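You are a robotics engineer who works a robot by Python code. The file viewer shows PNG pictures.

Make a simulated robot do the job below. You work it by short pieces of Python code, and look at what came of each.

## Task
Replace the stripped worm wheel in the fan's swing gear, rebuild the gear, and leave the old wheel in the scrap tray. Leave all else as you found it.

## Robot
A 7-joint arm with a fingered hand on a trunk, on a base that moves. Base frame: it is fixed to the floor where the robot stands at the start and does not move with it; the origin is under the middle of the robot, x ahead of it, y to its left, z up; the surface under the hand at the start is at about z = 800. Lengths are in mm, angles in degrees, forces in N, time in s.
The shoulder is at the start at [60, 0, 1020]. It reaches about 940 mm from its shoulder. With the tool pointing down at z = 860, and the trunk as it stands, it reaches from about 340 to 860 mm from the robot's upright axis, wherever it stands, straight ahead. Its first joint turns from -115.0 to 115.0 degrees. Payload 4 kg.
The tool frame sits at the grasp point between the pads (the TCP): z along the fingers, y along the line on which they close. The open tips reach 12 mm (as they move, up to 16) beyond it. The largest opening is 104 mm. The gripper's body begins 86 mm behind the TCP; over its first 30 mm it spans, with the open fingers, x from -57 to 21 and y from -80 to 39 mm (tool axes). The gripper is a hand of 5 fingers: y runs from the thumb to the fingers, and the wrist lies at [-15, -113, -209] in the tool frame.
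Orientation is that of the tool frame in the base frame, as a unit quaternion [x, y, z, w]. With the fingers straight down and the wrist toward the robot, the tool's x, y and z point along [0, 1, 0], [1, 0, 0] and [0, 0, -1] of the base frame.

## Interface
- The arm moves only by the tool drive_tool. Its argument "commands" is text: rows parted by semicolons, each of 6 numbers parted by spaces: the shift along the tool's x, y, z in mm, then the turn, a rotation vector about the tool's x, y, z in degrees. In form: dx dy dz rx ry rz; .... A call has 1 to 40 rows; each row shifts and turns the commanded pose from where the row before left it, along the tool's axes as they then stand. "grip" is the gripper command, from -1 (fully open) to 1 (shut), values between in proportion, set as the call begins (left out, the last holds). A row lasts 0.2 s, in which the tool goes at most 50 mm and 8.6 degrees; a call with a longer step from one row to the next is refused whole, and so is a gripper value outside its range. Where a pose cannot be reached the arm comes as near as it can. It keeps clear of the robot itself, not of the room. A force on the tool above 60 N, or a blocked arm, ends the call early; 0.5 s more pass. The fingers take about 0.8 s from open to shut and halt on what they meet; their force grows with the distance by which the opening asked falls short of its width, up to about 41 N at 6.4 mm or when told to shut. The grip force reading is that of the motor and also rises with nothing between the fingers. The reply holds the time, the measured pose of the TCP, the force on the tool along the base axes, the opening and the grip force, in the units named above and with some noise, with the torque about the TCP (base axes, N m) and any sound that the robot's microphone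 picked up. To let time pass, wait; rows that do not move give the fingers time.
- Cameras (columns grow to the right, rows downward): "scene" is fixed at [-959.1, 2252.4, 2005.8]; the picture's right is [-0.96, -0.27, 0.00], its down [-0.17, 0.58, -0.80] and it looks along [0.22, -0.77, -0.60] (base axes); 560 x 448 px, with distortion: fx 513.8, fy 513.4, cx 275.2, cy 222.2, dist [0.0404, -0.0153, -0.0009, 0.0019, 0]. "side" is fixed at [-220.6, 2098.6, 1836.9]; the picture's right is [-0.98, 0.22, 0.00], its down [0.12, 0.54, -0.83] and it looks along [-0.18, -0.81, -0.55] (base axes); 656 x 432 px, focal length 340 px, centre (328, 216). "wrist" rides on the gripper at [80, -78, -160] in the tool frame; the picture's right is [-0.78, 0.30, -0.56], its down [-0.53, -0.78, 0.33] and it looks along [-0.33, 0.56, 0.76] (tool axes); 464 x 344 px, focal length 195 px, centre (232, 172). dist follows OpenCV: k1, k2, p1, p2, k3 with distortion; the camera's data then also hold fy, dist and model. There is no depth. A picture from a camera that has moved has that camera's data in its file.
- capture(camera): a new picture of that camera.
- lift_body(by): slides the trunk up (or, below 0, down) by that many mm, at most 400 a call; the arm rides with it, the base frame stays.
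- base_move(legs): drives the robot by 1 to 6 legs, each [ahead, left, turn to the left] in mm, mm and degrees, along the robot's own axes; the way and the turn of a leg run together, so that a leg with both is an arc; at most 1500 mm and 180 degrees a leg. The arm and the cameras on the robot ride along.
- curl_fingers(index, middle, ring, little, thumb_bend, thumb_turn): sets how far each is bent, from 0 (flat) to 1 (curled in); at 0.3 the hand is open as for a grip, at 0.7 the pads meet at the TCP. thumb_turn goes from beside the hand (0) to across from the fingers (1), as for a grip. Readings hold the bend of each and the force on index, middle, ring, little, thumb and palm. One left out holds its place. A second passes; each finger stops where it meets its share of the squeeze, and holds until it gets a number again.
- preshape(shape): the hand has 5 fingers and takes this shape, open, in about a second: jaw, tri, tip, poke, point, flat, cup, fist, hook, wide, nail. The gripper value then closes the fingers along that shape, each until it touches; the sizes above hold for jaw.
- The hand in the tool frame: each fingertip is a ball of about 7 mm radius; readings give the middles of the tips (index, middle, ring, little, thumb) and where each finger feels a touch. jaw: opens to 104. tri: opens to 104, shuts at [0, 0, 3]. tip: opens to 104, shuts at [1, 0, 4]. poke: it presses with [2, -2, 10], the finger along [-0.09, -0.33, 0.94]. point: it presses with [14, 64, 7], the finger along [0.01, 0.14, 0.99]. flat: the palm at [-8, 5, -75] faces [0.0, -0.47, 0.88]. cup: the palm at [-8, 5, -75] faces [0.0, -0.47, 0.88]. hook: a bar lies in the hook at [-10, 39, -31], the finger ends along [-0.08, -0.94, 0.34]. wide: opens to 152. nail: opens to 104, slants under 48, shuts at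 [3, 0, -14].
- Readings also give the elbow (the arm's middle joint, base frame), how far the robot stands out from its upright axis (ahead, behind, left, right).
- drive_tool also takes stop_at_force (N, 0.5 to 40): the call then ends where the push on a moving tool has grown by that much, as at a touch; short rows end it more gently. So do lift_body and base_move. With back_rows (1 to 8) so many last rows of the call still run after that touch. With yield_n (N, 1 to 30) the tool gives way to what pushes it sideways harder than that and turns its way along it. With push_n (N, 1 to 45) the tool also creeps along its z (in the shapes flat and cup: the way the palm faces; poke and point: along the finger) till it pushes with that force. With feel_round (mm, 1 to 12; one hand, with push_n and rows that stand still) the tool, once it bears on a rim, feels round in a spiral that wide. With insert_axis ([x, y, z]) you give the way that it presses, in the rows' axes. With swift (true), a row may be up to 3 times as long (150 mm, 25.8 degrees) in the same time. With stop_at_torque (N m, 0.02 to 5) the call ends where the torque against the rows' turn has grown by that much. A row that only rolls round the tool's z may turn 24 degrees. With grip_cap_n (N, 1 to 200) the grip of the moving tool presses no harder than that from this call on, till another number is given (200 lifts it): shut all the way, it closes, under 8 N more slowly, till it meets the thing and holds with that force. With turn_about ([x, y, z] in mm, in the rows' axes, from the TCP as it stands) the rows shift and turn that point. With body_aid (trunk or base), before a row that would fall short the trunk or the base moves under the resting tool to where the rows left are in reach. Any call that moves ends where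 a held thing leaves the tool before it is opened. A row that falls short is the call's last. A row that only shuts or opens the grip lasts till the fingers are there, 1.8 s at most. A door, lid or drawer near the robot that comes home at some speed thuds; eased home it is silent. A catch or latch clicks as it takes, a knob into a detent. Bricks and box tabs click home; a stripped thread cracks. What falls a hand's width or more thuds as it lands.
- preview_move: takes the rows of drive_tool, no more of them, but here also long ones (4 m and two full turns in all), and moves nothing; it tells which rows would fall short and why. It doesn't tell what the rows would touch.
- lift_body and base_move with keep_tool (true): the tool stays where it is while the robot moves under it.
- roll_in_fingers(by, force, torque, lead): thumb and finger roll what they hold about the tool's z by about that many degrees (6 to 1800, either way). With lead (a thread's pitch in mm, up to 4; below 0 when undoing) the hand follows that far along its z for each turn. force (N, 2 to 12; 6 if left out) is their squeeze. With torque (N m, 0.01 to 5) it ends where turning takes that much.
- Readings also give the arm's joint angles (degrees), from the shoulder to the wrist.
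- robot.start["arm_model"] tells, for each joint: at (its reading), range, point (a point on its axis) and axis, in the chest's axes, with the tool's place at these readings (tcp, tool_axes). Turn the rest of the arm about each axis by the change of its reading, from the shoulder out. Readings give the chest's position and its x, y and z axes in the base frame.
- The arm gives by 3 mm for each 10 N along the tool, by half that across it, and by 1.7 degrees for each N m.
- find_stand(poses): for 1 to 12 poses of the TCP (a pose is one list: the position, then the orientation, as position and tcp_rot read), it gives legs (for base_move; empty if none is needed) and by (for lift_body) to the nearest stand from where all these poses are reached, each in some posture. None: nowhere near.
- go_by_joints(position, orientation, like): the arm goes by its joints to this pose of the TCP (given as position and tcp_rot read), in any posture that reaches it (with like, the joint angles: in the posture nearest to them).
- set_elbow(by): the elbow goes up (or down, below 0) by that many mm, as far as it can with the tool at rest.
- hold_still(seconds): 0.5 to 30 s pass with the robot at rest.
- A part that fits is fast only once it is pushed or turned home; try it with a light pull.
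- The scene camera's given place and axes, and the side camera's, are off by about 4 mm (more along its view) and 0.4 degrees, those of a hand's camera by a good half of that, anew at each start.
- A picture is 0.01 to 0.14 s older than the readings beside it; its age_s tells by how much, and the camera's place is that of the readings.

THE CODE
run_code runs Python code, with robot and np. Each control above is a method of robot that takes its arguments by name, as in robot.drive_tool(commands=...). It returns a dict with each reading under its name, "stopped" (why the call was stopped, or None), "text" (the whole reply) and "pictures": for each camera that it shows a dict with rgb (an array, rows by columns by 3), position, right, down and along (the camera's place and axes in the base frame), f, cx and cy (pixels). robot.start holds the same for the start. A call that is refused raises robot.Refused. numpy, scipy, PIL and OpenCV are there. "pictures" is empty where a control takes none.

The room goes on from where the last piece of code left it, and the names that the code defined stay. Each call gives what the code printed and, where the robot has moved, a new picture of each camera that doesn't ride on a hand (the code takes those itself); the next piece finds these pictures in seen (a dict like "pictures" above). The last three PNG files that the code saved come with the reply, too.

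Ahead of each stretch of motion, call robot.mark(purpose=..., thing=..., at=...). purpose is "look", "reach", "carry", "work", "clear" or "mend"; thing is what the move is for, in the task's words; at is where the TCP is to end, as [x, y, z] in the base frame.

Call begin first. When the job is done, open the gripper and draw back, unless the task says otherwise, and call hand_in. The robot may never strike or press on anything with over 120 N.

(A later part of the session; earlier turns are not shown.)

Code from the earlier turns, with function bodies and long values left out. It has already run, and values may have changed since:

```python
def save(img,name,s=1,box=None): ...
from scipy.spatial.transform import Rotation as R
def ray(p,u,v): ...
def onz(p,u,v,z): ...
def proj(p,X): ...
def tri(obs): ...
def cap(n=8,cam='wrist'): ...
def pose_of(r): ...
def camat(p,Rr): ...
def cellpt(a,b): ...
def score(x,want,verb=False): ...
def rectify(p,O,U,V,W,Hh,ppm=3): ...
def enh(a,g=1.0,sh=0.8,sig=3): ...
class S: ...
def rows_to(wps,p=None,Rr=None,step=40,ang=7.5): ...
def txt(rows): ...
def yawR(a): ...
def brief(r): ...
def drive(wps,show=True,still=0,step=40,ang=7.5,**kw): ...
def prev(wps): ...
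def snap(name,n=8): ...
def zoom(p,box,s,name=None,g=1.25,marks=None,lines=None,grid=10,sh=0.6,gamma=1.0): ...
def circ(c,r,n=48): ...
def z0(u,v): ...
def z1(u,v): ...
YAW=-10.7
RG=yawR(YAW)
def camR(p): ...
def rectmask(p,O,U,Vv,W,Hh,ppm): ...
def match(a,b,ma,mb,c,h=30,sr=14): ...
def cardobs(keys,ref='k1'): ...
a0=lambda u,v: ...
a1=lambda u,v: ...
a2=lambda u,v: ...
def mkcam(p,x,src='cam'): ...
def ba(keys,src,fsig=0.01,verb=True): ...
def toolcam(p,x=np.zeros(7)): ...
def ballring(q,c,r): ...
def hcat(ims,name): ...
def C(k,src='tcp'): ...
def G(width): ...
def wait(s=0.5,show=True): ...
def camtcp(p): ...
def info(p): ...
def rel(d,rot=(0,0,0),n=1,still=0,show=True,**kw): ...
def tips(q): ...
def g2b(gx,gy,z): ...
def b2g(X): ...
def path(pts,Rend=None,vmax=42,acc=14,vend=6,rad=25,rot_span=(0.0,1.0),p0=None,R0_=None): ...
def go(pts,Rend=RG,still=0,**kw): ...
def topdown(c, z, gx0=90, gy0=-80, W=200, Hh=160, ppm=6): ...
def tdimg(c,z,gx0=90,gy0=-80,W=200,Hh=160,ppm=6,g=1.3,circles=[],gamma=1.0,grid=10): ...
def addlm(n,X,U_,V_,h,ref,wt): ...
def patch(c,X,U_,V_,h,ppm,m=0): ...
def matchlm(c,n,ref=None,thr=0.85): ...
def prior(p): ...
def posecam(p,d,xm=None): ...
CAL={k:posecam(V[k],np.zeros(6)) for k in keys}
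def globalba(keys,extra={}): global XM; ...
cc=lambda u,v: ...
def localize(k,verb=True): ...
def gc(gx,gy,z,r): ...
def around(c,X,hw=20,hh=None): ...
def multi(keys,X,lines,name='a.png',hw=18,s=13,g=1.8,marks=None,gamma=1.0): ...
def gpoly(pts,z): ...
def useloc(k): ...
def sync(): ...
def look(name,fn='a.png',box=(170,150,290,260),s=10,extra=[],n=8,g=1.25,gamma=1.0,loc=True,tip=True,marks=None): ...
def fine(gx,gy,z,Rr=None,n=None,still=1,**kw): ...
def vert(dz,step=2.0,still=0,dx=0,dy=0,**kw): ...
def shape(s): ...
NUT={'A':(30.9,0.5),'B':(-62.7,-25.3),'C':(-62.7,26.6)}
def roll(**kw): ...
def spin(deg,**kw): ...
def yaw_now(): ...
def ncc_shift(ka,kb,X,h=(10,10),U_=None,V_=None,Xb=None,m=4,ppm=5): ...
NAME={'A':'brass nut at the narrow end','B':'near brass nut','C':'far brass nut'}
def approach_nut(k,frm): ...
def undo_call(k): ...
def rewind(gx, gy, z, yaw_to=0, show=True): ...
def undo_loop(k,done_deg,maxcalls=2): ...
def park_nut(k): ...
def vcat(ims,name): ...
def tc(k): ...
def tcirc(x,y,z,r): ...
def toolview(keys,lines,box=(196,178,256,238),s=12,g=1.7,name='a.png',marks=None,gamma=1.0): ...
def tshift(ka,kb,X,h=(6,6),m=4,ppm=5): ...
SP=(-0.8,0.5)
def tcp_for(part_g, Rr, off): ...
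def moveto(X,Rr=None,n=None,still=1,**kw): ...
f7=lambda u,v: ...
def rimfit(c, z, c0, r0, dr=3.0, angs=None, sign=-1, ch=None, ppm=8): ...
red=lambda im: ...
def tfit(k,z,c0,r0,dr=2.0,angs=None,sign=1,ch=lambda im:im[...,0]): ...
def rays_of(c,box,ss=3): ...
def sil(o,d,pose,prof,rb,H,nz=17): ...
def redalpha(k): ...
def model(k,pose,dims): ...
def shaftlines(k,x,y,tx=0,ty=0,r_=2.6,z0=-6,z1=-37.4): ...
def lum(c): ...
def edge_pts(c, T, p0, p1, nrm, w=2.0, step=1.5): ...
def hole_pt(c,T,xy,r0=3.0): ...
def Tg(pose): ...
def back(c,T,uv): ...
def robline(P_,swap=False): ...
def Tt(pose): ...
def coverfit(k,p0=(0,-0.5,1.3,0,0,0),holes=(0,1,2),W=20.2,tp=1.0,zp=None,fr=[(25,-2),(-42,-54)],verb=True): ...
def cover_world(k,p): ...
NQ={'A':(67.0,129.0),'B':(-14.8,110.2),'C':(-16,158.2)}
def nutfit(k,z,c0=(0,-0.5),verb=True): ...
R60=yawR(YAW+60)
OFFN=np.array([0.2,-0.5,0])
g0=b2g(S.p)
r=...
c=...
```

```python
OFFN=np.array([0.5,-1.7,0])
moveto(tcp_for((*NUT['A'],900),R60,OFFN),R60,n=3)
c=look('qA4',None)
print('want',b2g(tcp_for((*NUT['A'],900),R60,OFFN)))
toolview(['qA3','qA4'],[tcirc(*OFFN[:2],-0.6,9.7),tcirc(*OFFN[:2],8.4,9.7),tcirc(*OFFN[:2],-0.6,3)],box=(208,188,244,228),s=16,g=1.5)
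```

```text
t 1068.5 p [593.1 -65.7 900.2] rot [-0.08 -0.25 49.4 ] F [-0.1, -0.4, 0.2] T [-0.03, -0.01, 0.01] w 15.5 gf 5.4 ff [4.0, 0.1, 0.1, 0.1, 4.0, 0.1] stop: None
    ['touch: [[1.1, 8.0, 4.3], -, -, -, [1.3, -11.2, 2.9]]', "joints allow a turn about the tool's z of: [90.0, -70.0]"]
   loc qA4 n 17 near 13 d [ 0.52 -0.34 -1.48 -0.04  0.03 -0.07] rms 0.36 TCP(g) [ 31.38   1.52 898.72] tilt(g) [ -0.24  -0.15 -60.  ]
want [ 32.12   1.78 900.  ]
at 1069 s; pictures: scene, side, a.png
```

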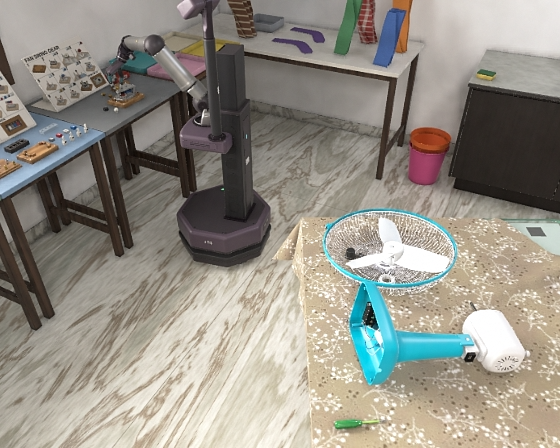

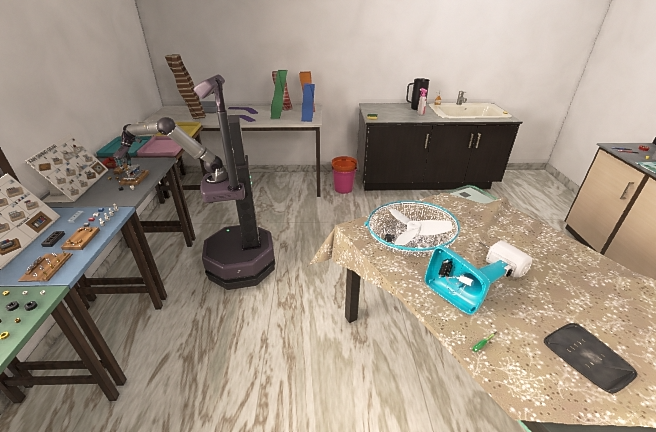

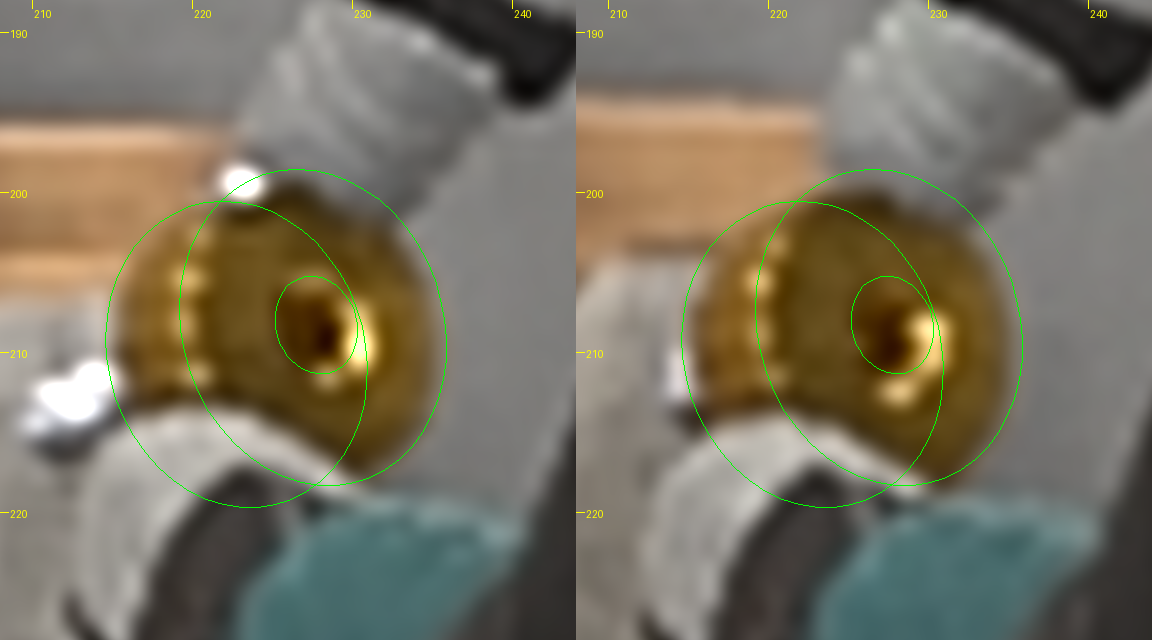

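```python
OFFN=np.array([0.6,-1.95,0])
sync();t_=b2g(tcp_for((*NUT['A'],900),R60,OFFN))
r=drive([(g2b(t_[0],t_[1],898.5),None,0.6),(g2b(t_[0],t_[1],888.5),None,0.7)],stop_at_force=2)
c=look('qA5',None);print('want',t_)
toolview(['qA4','qA5'],[tcirc(*OFFN[:2],-0.6,9.7),tcirc(*OFFN[:2],8.4,9.7),tcirc(*OFFN[:2],-0.6,3)],box=(208,188,244,228),s=16,g=1.5)
```

```text
t 1071.6 p [592.7 -64.7 893.9] rot [-0.08  0.25 49.29] F [-0.2, 0.1, -1.1] T [-0.02, -0.03, 0.01] w 15.9 gf 4.7 ff [4.3, 0.0, 0.0, 0.0, 4.8, 0.0] stop: stopped in row 13: the force on the tool changed by as much as was asked; the commanded pose now lies on the row's line, as far along as the tool got
    ['touch: [[-0.1, 7.8, 4.4], -, -, -, [0.3, -11.4, 3.7]]', "joints allow a turn about the tool's z of: [90.0, -70.0]", "stopped in row 13: the force on the tool changed by as much as was asked; the commanded pose now lies on the row's line, as far along as the tool got"]
   loc qA5 n 17 near 13 d [ 1.25 -0.43 -1.44 -0.03  0.04 -0.2 ] rms 0.33 TCP(g) [ 32.35   1.68 892.46] tilt(g) [  0.29  -0.2  -60.  ]
want [ 32.29   1.99 900.  ]
at 1072 s; pictures: scene, side, a.png
```

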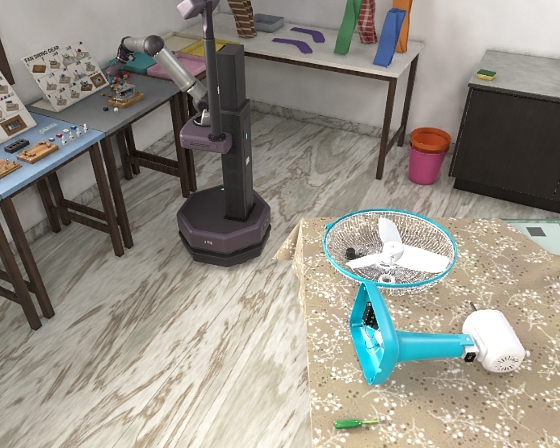

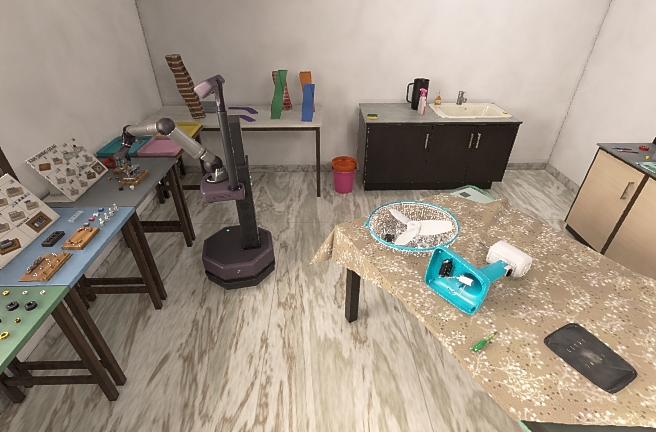

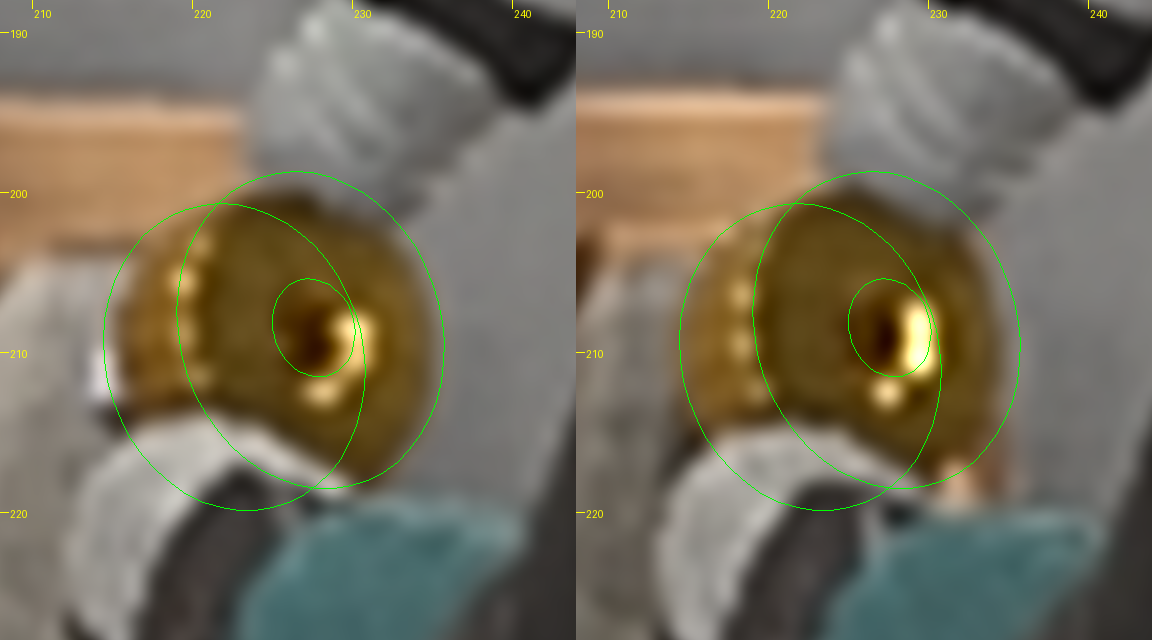

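```python
robot.mark(purpose='work',thing=NAME['A'],at=g2b(*NUT['A'],888.6).round(1).tolist())
r=rel([0,0,0],rot=(0,0,80),n=10,push_n=2,turn_about=[0.9,-2.0,0])
c=look('qA6',None)
print(yaw_now())
toolview(['qA5','qA6'],[tcirc(*OFFN[:2],-0.6,9.7),tcirc(*OFFN[:2],8.4,9.7),tcirc(*OFFN[:2],-0.6,3)],box=(200,180,252,236),s=12,g=1.5)
```

```text
t 1074.3 p [594.6 -67.8 892.5] rot [ -0.16  -0.33 -30.67] F [0.4, 0.0, 1.2] T [-0.02, -0.02, 0.04] w 16.4 gf 4.7 ff [5.5, 0.1, 0.0, 0.0, 4.5, 0.0] stop: None
    ['touch: [[-0.4, 7.8, 4.3], -, -, -, [0.9, -11.1, 1.7]]', "joints allow a turn about the tool's z of: [10.0, -150.0]"]
   tips [1.0, 12.9, 4.1] [-7.9, -3.1, -56.8] [1.3, -16.6, 1.8]
   loc qA6 n 20 near 7 d [-0.6   0.42  0.16  0.01 -0.    0.26] rms 0.09 TCP(g) [ 30.14   2.14 892.66] tilt(g) [-0.39 -0.08 19.63]
19.966502773115206
at 1074 s; pictures: scene, side, a.png
```

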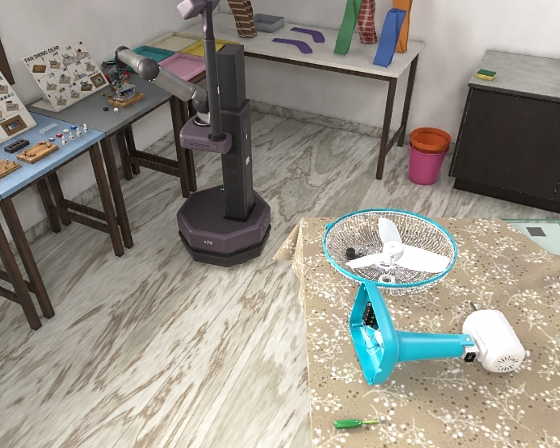

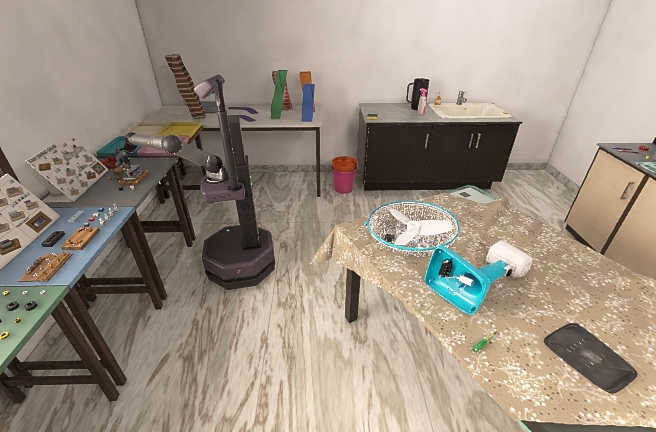

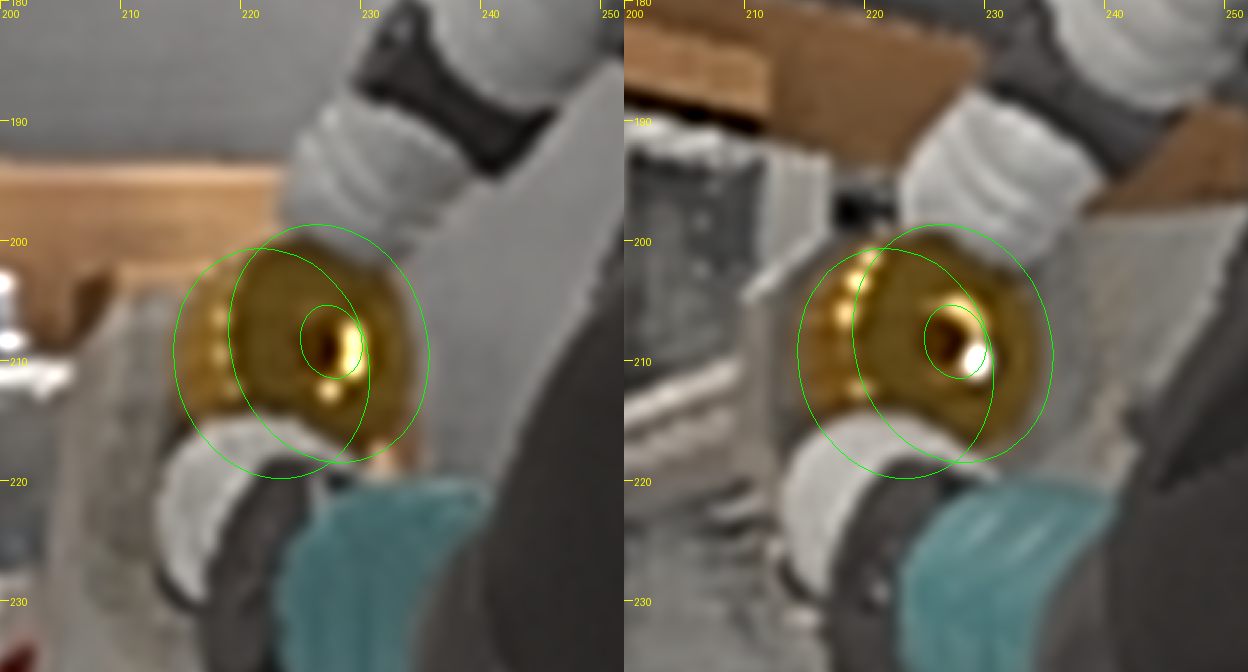

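```python
def swing_back(gx,gy,z,yaw_to,op=27,show=False):
    sync(); Rt=RG*R.from_euler('z',yaw_to,degrees=True)
    deg=yaw_to-yaw_now(); n=max(1,int(np.ceil(abs(deg)/21)))
    d=g2b(gx,gy,z)-S.p
    first=np.r_[S.R.inv().apply(d),0,0,0]
    rows=[np.zeros(6)]
    # small centring row (with the tilt put right), then pure rolls
    Rs=Rt*R.from_euler('z',-deg,degrees=True)
    rows.append(np.r_[S.R.inv().apply(d),(S.R.inv()*Rs).as_rotvec(degrees=True)])
    rows+=[np.r_[0,0,0,0,0,deg/n]]*n
    r=robot.drive_tool(commands=txt(rows),grip=G(op));S.r=r
    if show: brief(r)
    return r
def stroke(deg,cap=8,tq=0.08,per=18,show=True):
    n=int(np.ceil(deg/per))
    rows=[np.zeros(6)]+[np.r_[0,0,0,0,0,deg/n]]*n
    r=robot.drive_tool(commands=txt(rows),grip=1,grip_cap_n=cap,stop_at_torque=tq);S.r=r
    if show: print('t',r['t'],'p',b2g(pose_of(r)[0]).round(1),'yaw',round(yaw_now(),1),'F',r['contact_force'],'T',r['wrist_torque'],'w',r['width'],'ff',r['finger forces'][0],r['finger forces'][4],'touch',r.get('touch',[None]*5)[0],r.get('touch',[None]*5)[4],r['stopped'], [l for l in r['text'].split('\n') if 'sound' in l or 'heard' in l])
    return r
r=swing_back(30.9,0.7,892.2,-62,show=True)
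c=look('qA7',None)
toolview(['qA6','qA7'],[tcirc(0,-0.2,-0.6,9.7),tcirc(0,-0.2,8.4,9.7),tcirc(0,-0.2,-0.6,3)],box=(200,180,252,246),s=11,g=1.5)
```

```text
t 1076.8 p [592.7 -66.  890.9] rot [-0.17  0.17 50.99] F [-0.2, 0.4, 0.5] T [-0.01, 0.02, 0.02] w 27.4 gf 0.0 ff [0.0, 0.0, 0.0, 0.0, 0.0, 0.0] stop: None
    ["joints allow a turn about the tool's z of: [90.0, -70.0]"]
   loc qA7 n 16 near 13 d [-0.32 -1.37 -1.22 -0.05  0.06 -0.3 ] rms 0.36 TCP(g) [ 29.85   0.54 889.68] tilt(g) [  0.19  -0.22 -61.36]
at 1077 s; pictures: scene, side, a.png
```

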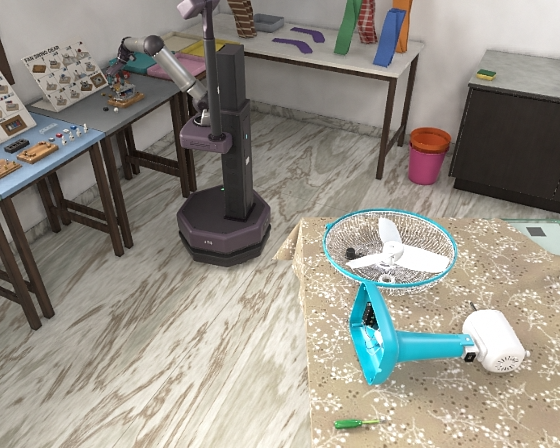

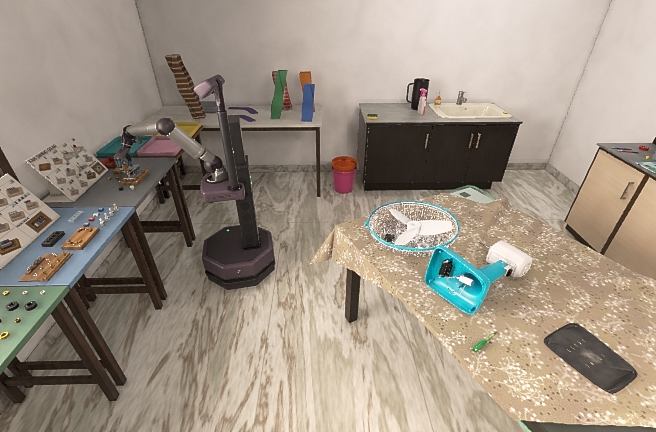

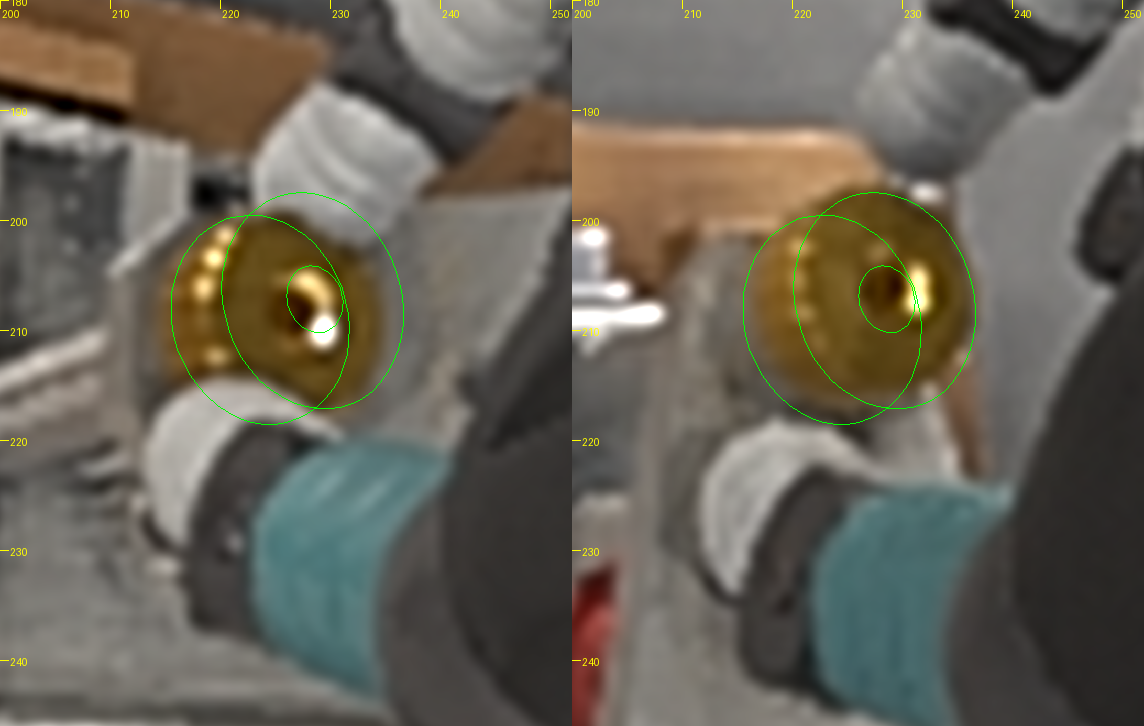

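```python
def back_only(deg,op=27,d=(0,0,0),per=21):
    n=int(np.ceil(abs(deg)/per))
    rows=[np.r_[d,0,0,0]]+[np.r_[0,0,0,0,0,-deg/n]]*n
    r=robot.drive_tool(commands=txt(rows),grip=G(op));S.r=r
    return r
def stroke(deg,cap=8,tq=0.08,per=17,d=(0,0,0),show=True):
    n=int(np.ceil(deg/per));y0=yaw_now()
    rows=[np.r_[d,0,0,0],np.zeros(6)] if np.any(d) else [np.zeros(6)]
    rows+=[np.r_[0,0,0,0,0,deg/n]]*n
    r=robot.drive_tool(commands=txt(rows),grip=1,grip_cap_n=cap,stop_at_torque=tq);S.r=r
    tch=r.get('touch') or [None]*5
    if show: print('t',r['t'],'p',b2g(pose_of(r)[0]).round(1),'turn',round(yaw_now()-y0,1),'F',r['contact_force'],'T',r['wrist_torque'],'w',r['width'],'ff',r['finger forces'][0],r['finger forces'][4],'touch',tch[0],tch[4],r['stopped'], [l for l in r['text'].split('\n') if 'sound' in l or 'heard' in l or 'click' in l or 'crack' in l])
    return r
rel([0.3,0.9,0.0],show=False)
r=stroke(84)
c=look('qA8',None)
r=back_only(84); print(r['t'])
c=look('qA9',None)
toolview(['qA8','qA9'],[tcirc(0,-0.2,-0.6,9.7),tcirc(0,-0.2,8.4,9.7),tcirc(0,-0.2,-0.6,3)],box=(200,180,252,246),s=11,g=1.5)
```

```text
t 1079.9 p [ 31.3   0.6 891. ] turn 83.9 F [0.4, -1.7, 0.0] T [0.0, -0.01, 0.03] w 14.3 ff 8.3 6.6 touch [0.7, 9.3, 4.1] [-1.0, -9.7, 3.0] None []
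   loc qA8 n 18 near 6 d [ 0.28 -0.35  0.23  0.01  0.02  0.25] rms 0.08 TCP(g) [ 30.96   0.94 891.23] tilt(g) [ 0.13 -0.26 21.92]
1082.2
   loc qA9 n 16 near 13 d [-0.46 -1.27 -0.72 -0.05  0.05 -0.18] rms 0.38 TCP(g) [ 30.67   0.55 890.98] tilt(g) [  0.21   0.13 -61.53]
at 1082 s; pictures: scene, side, a.png
```

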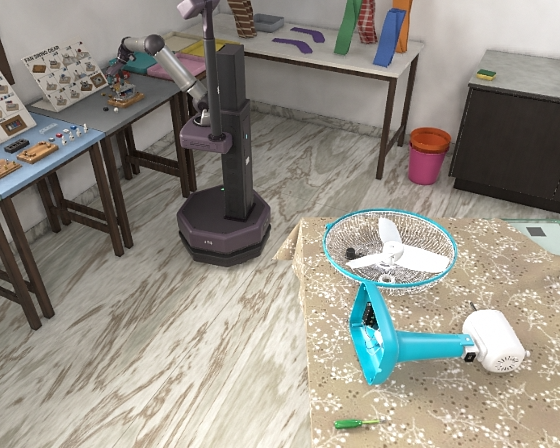

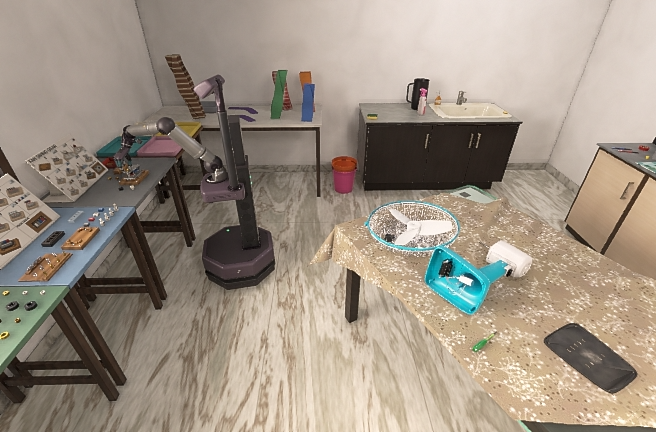

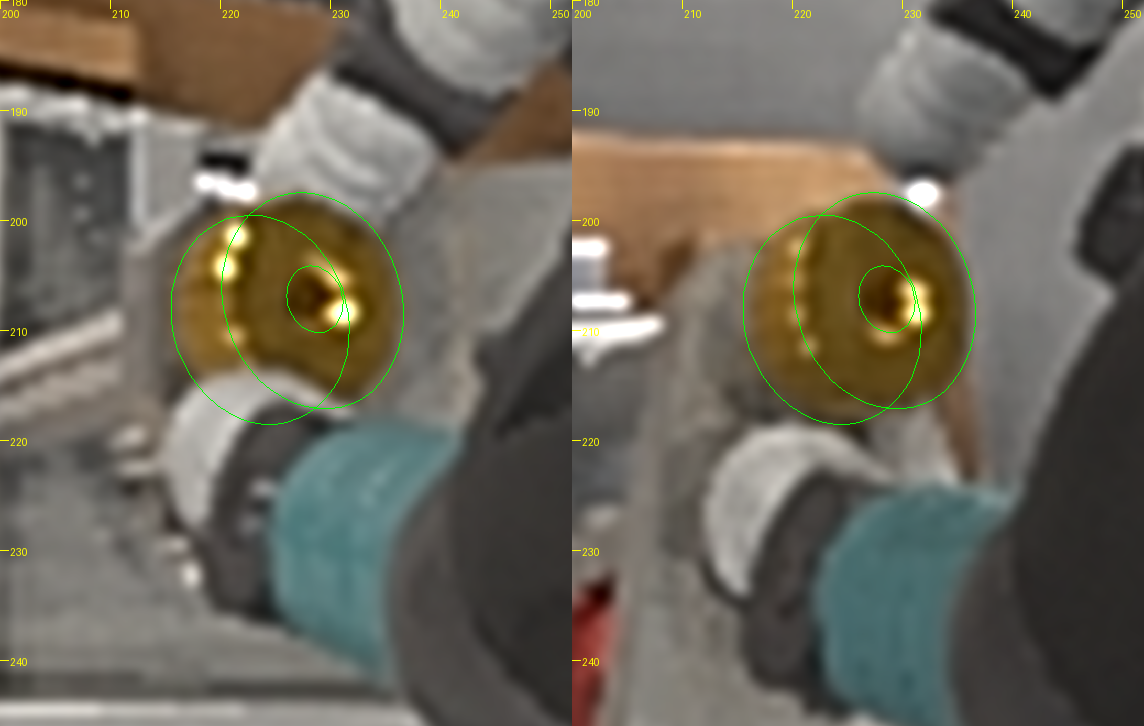

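```python
def nut_z(k,key):
    # height of the nut's top from its outline, given that it is on the stud's axis
    c=CAL[k];pt,Rt=c['tcp'];loc=Rt.inv().apply(g2b(*NUT[key],0)+[0,0,pt[2]]-pt)
    o=tfit(k,-0.6,(0,-0.3),9.3,dr=2.0,sign=-1,angs=np.r_[np.arange(125,215,3),np.arange(215,235,3)],ch=lambda im:im[...,0]-im[...,2])
    return o,loc
TOT={'A':164}
def run_down(key,n,deg,dz=None,tq=0.08,cap=8):
    for i in range(n):
        r=stroke(deg,cap=cap,tq=tq)
        if r['stopped']: return r
        TOT[key]+=deg
        r=back_only(deg,d=(0,0,0.8*deg/360 if dz is None else dz))
    return r
r=run_down('A',6,84)
c=look('qA10',None);print(TOT)
toolview(['qA9','qA10'],[tcirc(0,-0.2,-0.6,9.7),tcirc(0,-0.2,8.4,9.7),tcirc(0,-0.2,-0.6,3)],box=(200,180,252,246),s=11,g=1.5)
print(ncc_shift('qA9','qA10',g2b(*NUT['A'],891),(10,10)))
```

```text
t 1084.7 p [ 31.3   0.8 891.2] turn 83.9 F [-0.2, -0.6, -0.5] T [0.01, 0.0, 0.04] w 13.8 ff 7.9 7.1 touch [0.5, 9.5, 4.5] [-0.5, -10.1, 3.4] None []
t 1089.5 p [ 32.2   1.3 892. ] turn 84.4 F [1.2, -1.7, 0.0] T [0.01, -0.02, -0.01] w 14.1 ff 8.6 6.8 touch [1.5, 9.0, 4.4] [-0.7, -10.1, 2.7] None []
t 1094.6 p [ 31.2   1.2 891.7] turn 84.0 F [-0.6, -0.6, 0.5] T [-0.01, 0.05, 0.02] w 14.3 ff 6.9 7.1 touch [1.3, 8.5, 4.0] [-0.6, -9.7, 3.0] None []
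t 1099.4 p [ 31.4   0.1 890.8] turn 83.5 F [0.6, -0.8, -0.2] T [-0.01, -0.03, 0.01] w 15.9 ff 7.3 6.4 touch [0.9, 9.9, 3.9] [-0.6, -10.0, 3.8] None []
t 1104.2 p [ 31.1   1.9 890.2] turn 83.7 F [3.7, -2.3, -0.1] T [0.01, -0.05, 0.05] w 14.8 ff 8.5 5.1 touch [0.7, 8.9, 3.5] [-0.4, -9.9, 1.8] None []
t 1109.0 p [ 31.2   0.6 889.3] turn 83.7 F [-1.1, -0.5, 0.7] T [0.02, 0.03, 0.03] w 14.8 ff 6.9 8.3 touch [0.8, 10.3, 3.8] [-1.2, -9.7, 2.8] None []
   loc qA10 n 15 near 12 d [ 0.44 -0.36 -1.18 -0.04 -0.01 -0.17] rms 0.36 TCP(g) [ 30.71   0.75 888.82] tilt(g) [  0.18  -0.26 -61.74]
{'A': 668}
[-0.25 -1.02  0.97]
at 1111 s; pictures: scene, side, a.png
```

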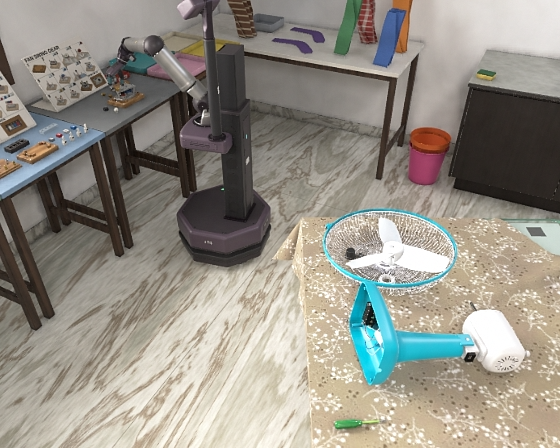

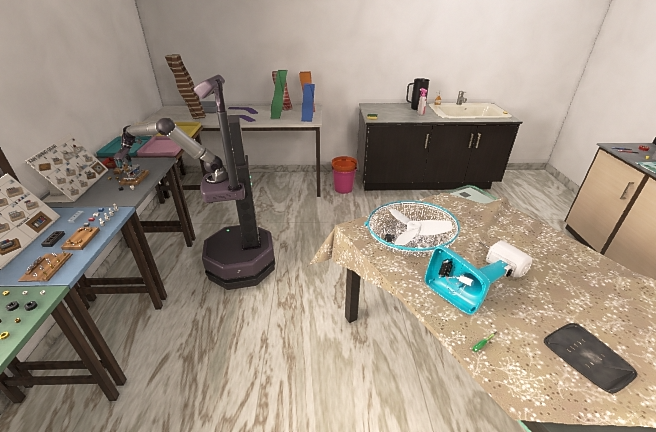

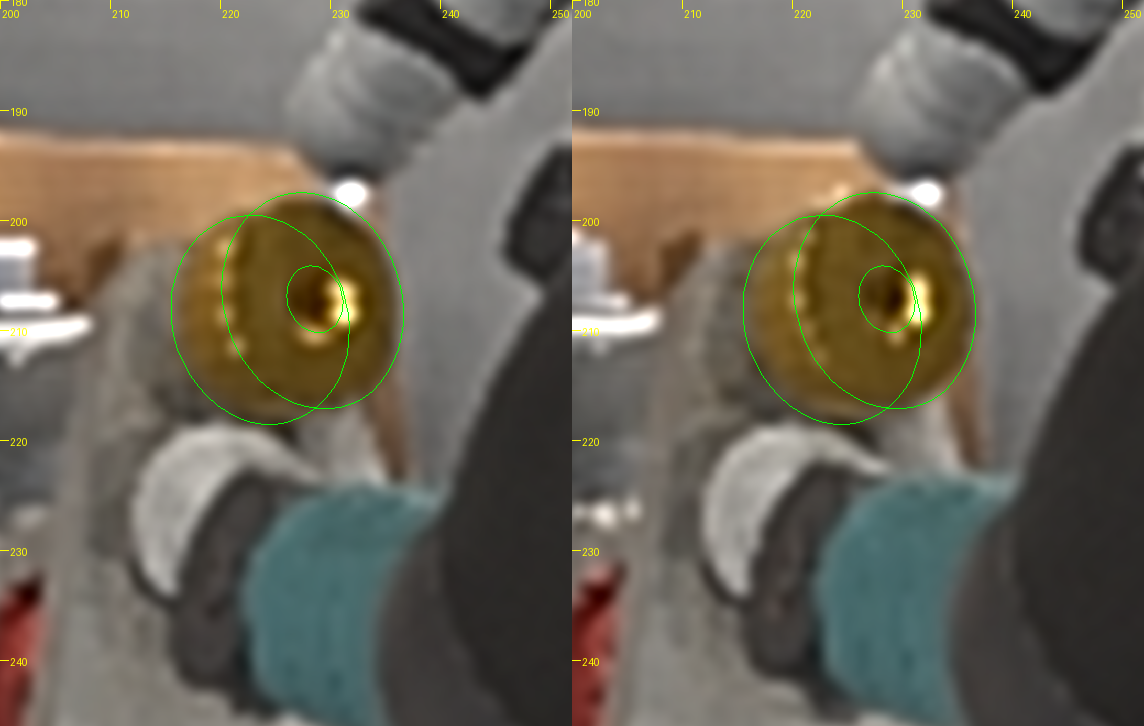

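```python
r=run_down('A',6,84,dz=-0.04)
c=look('qA11',None);print(TOT)
if not r['stopped']: print(ncc_shift('qA9','qA11',g2b(*NUT['A'],891),(10,10)))
toolview(['qA10','qA11'],[tcirc(0,-0.2,-0.6,9.7),tcirc(0,-0.2,8.4,9.7),tcirc(0,-0.2,-0.6,3)],box=(200,180,252,246),s=11,g=1.5)
```

```text
t 1113.6 p [ 31.3   0.5 889.3] turn 84.0 F [-0.9, -1.0, 0.6] T [-0.01, 0.0, 0.05] w 15.9 ff 7.1 6.5 touch [1.4, 10.2, 3.8] [-0.6, -8.1, 1.6] None []
t 1118.8 p [ 30.8   1.4 888.9] turn 84.0 F [1.1, -0.6, -0.1] T [-0.01, -0.01, 0.05] w 14.5 ff 7.8 6.8 touch [0.7, 9.1, 4.4] [-1.0, -9.8, 4.1] None []
t 1123.7 p [ 32.2   1.5 889.8] turn 84.3 F [2.0, -2.5, 1.0] T [-0.04, 0.0, 0.0] w 14.2 ff 8.8 6.4 touch [1.3, 9.0, 4.6] [0.5, -9.8, 1.9] None []
t 1128.6 p [ 32.5   0.7 891.4] turn 84.1 F [-1.3, -1.5, -0.1] T [0.01, 0.01, 0.06] w 13.5 ff 7.1 7.1 touch [1.4, 9.5, 4.3] [-1.6, -8.5, 2.8] None []
t 1133.6 p [ 32.    1.  891.2] turn 84.0 F [-0.2, 0.1, 0.0] T [0.0, -0.02, 0.0] w 14.6 ff 3.5 3.6 touch [1.1, 10.6, 3.6] [-1.3, -8.9, 3.0] None []
t 1138.0 p [ 32.    0.6 889.6] turn 83.5 F [1.3, -1.0, 0.4] T [-0.05, 0.01, 0.03] w 14.8 ff 8.3 6.6 touch [0.9, 8.7, 4.1] [-0.9, -9.3, 2.6] None []
   loc qA11 n 16 near 13 d [-0.01 -1.43 -0.07 -0.03 -0.02 -0.26] rms 0.36 TCP(g) [ 30.95   0.75 889.73] tilt(g) [  0.51   0.12 -61.57]
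{'A': 1172}
[ 0.03 -1.2   0.93]
at 1140 s; pictures: scene, side, a.png
```

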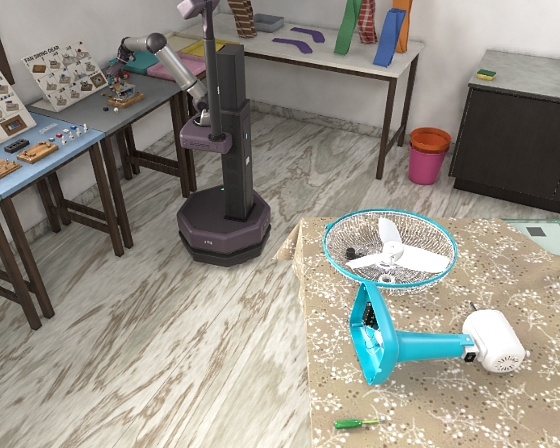

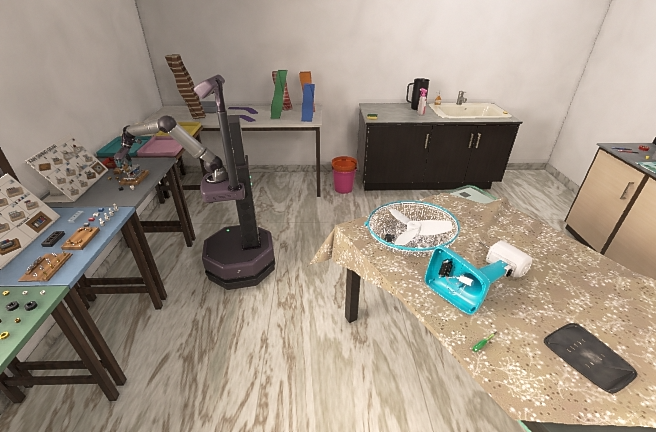

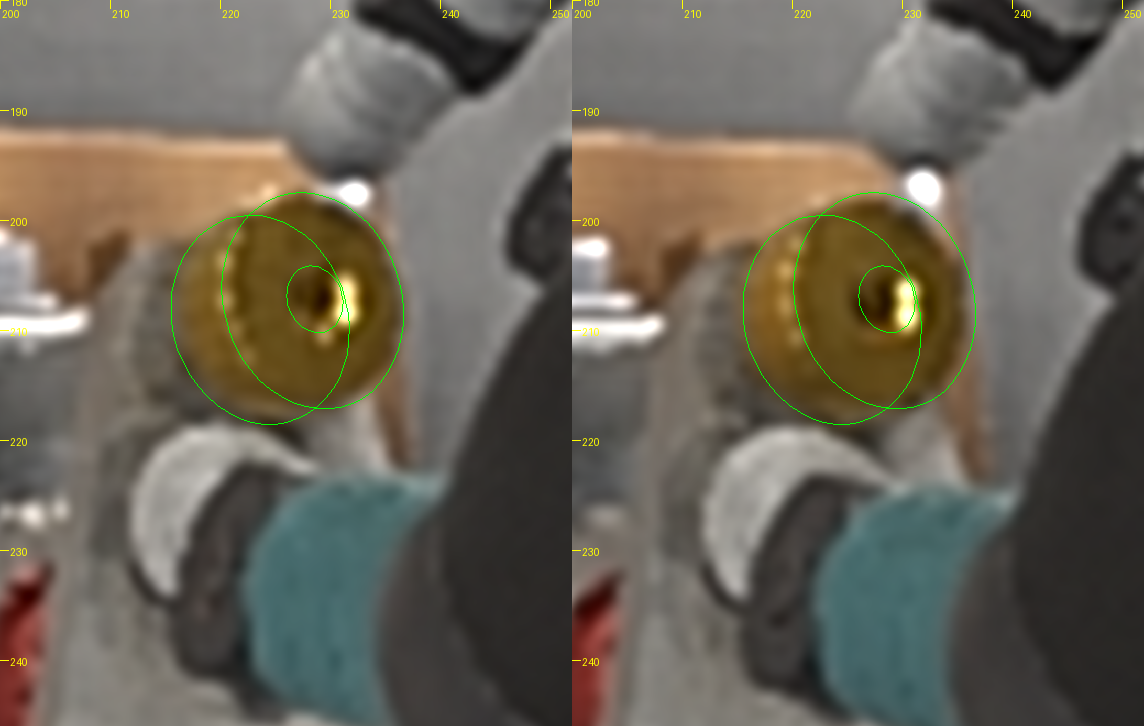

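```python
r=run_down('A',5,84,dz=0.08)
c=look('qA12',None);print(TOT)
if not r['stopped']: print(ncc_shift('qA9','qA12',g2b(*NUT['A'],891),(10,10)))
toolview(['qA11','qA12'],[tcirc(0,-0.2,-0.6,9.7),tcirc(0,-0.2,8.4,9.7),tcirc(0,-0.2,-0.6,3)],box=(200,180,252,246),s=11,g=1.5)
```

```text
t 1143.2 p [ 31.9   0.1 889.5] turn 84.0 F [0.9, -2.1, 0.1] T [0.01, 0.02, 0.06] w 16.2 ff 7.9 5.4 touch [0.9, 10.2, 3.9] [-1.1, -9.8, 2.4] None []
t 1148.0 p [ 30.5   0.9 890.2] turn 83.5 F [-0.7, -0.1, 0.5] T [-0.01, 0.0, 0.04] w 13.4 ff 6.6 7.2 touch [1.8, 9.9, 4.5] [-1.0, -10.5, 3.0] None []
t 1153.0 p [ 31.9   1.  889.5] turn 84.0 F [-1.4, -1.0, 0.8] T [-0.01, 0.01, 0.05] w 15.3 ff 6.5 6.7 touch [0.9, 10.3, 4.6] [-1.5, -9.2, 3.6] None []
t 1157.9 p [ 32.    1.1 888.5] turn 84.2 F [2.5, -1.5, -1.1] T [-0.02, -0.01, 0.01] w 14.1 ff 8.8 6.2 touch [1.1, 10.4, 4.0] [-1.0, -8.7, 1.8] None []
t 1162.9 p [ 32.    0.7 890.1] turn 83.6 F [0.3, 1.5, 0.1] T [0.01, -0.02, 0.0] w 17.7 ff 6.5 6.4 touch [0.8, 9.3, 3.3] [-1.1, -9.2, 1.5] None []
   loc qA12 n 15 near 12 d [ 0.12 -0.01 -0.57 -0.05 -0.06 -0.44] rms 0.36 TCP(g) [ 30.74   0.62 889.23] tilt(g) [  0.12  -0.23 -61.17]
{'A': 1592}
[-0.37 -1.85  0.92]
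at 1165 s; pictures: scene, side, a.png
```

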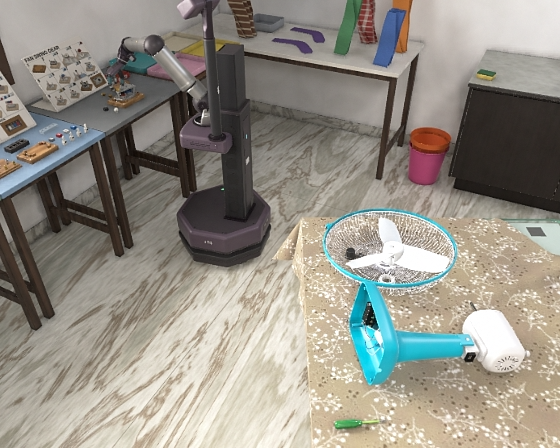

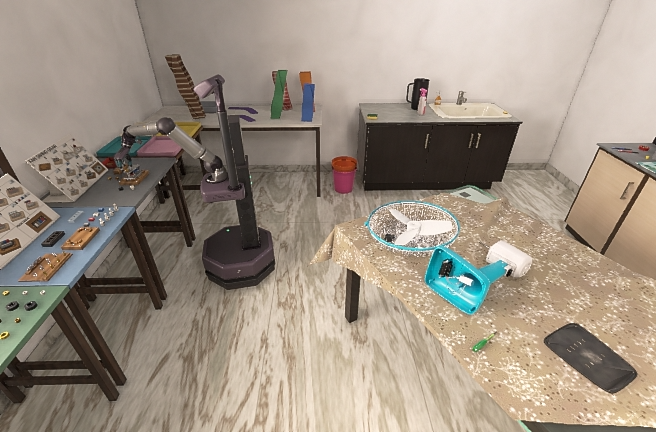

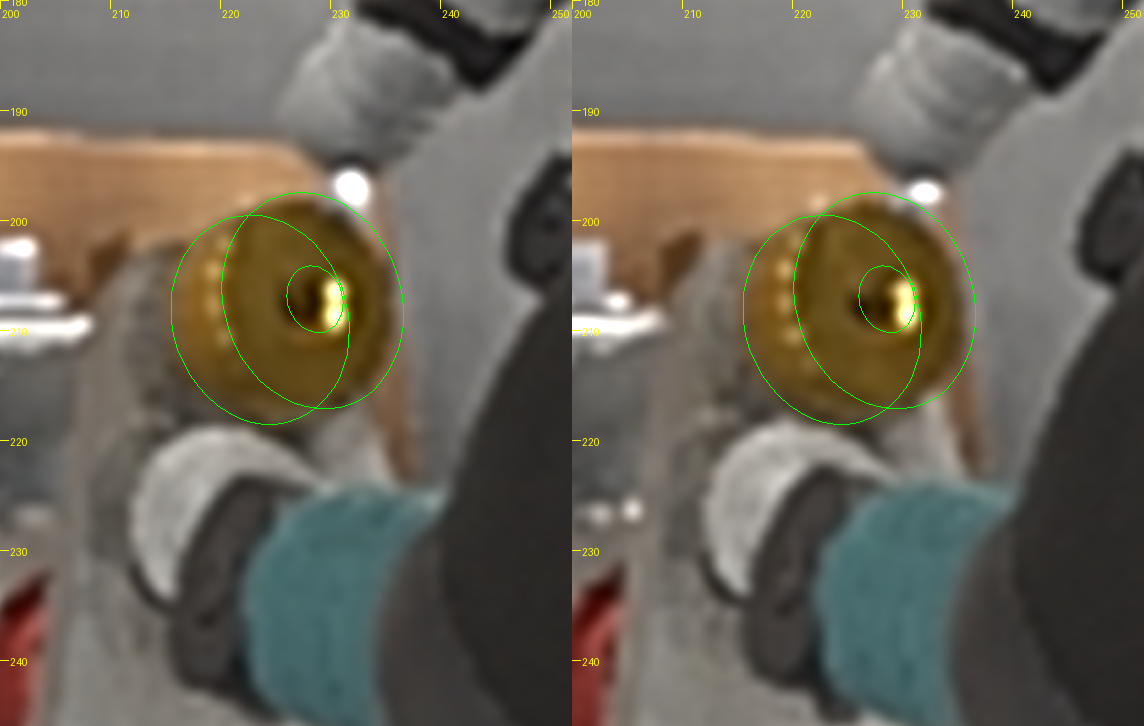

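```python
r=run_down('A',3,84,dz=0.1)
c=look('qA13',None);print(TOT)
if not r['stopped']: print(ncc_shift('qA9','qA13',g2b(*NUT['A'],891),(10,10)))
ims=[tdimg(CAL[k],889,gx0=48,gy0=-18,W=34,Hh=34,ppm=12,g=1.5,circles=[(*NUT['A'],9.7),(*NUT['A'],3)]) for k in('n1','qA12','qA13')]
hcat(ims,'a.png')
```

```text
t 1167.6 p [ 32.5   0.6 889.1] turn 83.6 F [1.3, 0.0, 0.5] T [-0.05, -0.03, 0.06] w 17.9 ff 6.5 5.5 touch [0.3, 9.6, 4.2] [-1.6, -10.2, 1.7] None []
t 1172.7 p [ 30.8   0.2 888.9] turn 82.8 F [-0.6, -0.2, -0.5] T [0.03, -0.01, 0.12] w 12.5 ff 8.8 9.9 touch [-0.4, 10.2, 4.3] [0.0, -9.7, 2.0] stopped in row 6: the torque grew by the amount asked; the commanded pose is now the measured one []
   loc qA13 n 20 near 8 d [0.69 0.15 0.26 0.   0.01 0.02] rms 0.22 TCP(g) [ 31.05   0.84 889.16] tilt(g) [ 0.06  0.17 20.97]
{'A': 1676}
at 1173 s; pictures: scene, side, a.png
```

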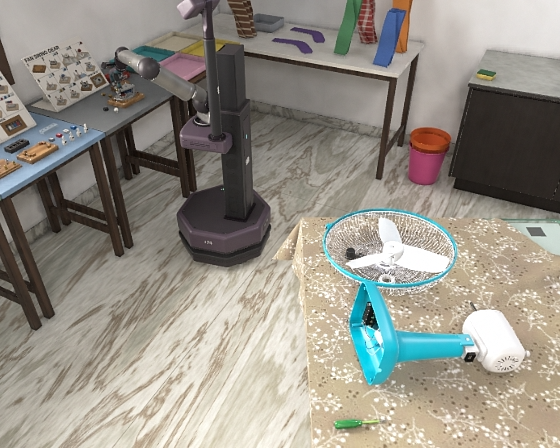

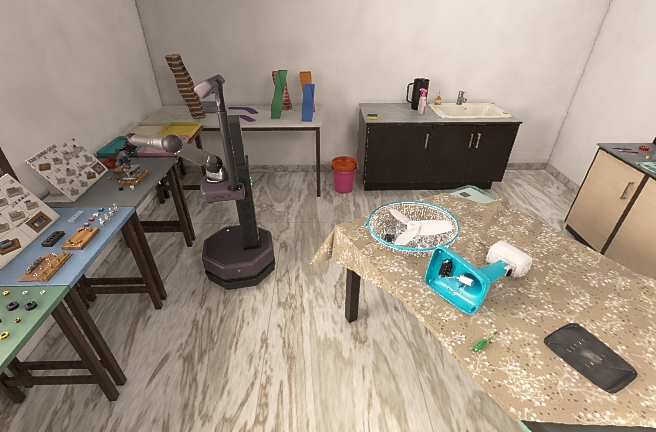

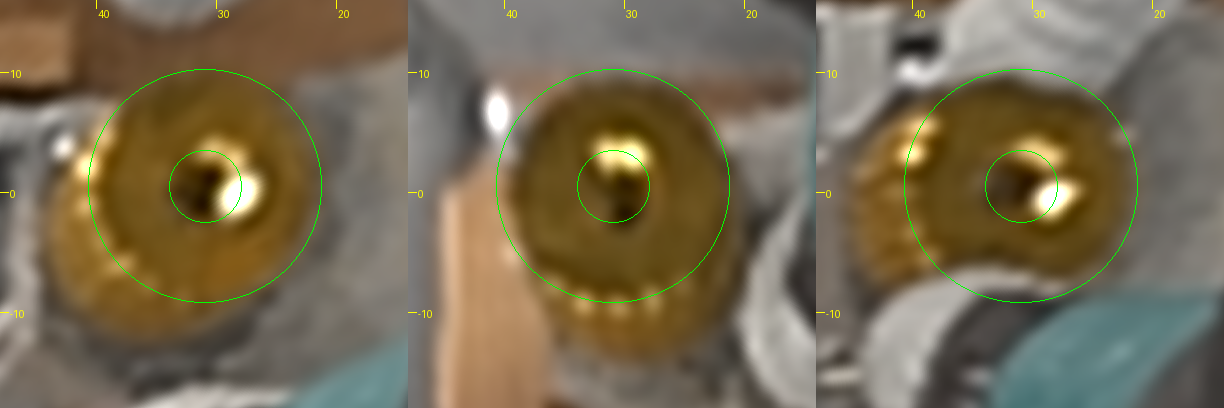

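```python
r=back_only(40)
c=look('qA14',None)
r=stroke(36,cap=11,tq=0.13,per=4)
c=look('qA15',None)
toolview(['qA14','qA15'],[tcirc(0,-0.2,-0.6,9.7)],box=(200,180,252,246),s=11,g=1.5)
```

```text
loc qA14 n 40 near 13 d [ 0.37 -0.35 -0.94  0.02  0.06 -0.2 ] rms 0.49 TCP(g) [ 30.57   0.5  888.26] tilt(g) [ -0.17   0.08 -18.61]
t 1178.0 p [ 32.8   1.4 888.9] turn 35.8 F [1.3, -1.4, -0.5] T [0.02, -0.06, 0.09] w 13.3 ff 12.4 10.8 touch [1.3, 9.4, 3.7] [-0.9, -10.5, 3.3] None []
   loc qA15 n 23 near 9 d [-0.5  -1.21 -0.43  0.02 -0.01  0.13] rms 0.2 TCP(g) [ 31.56   1.17 888.47] tilt(g) [-0.22  0.13 16.72]
at 1178 s; pictures: scene, side, a.png
```

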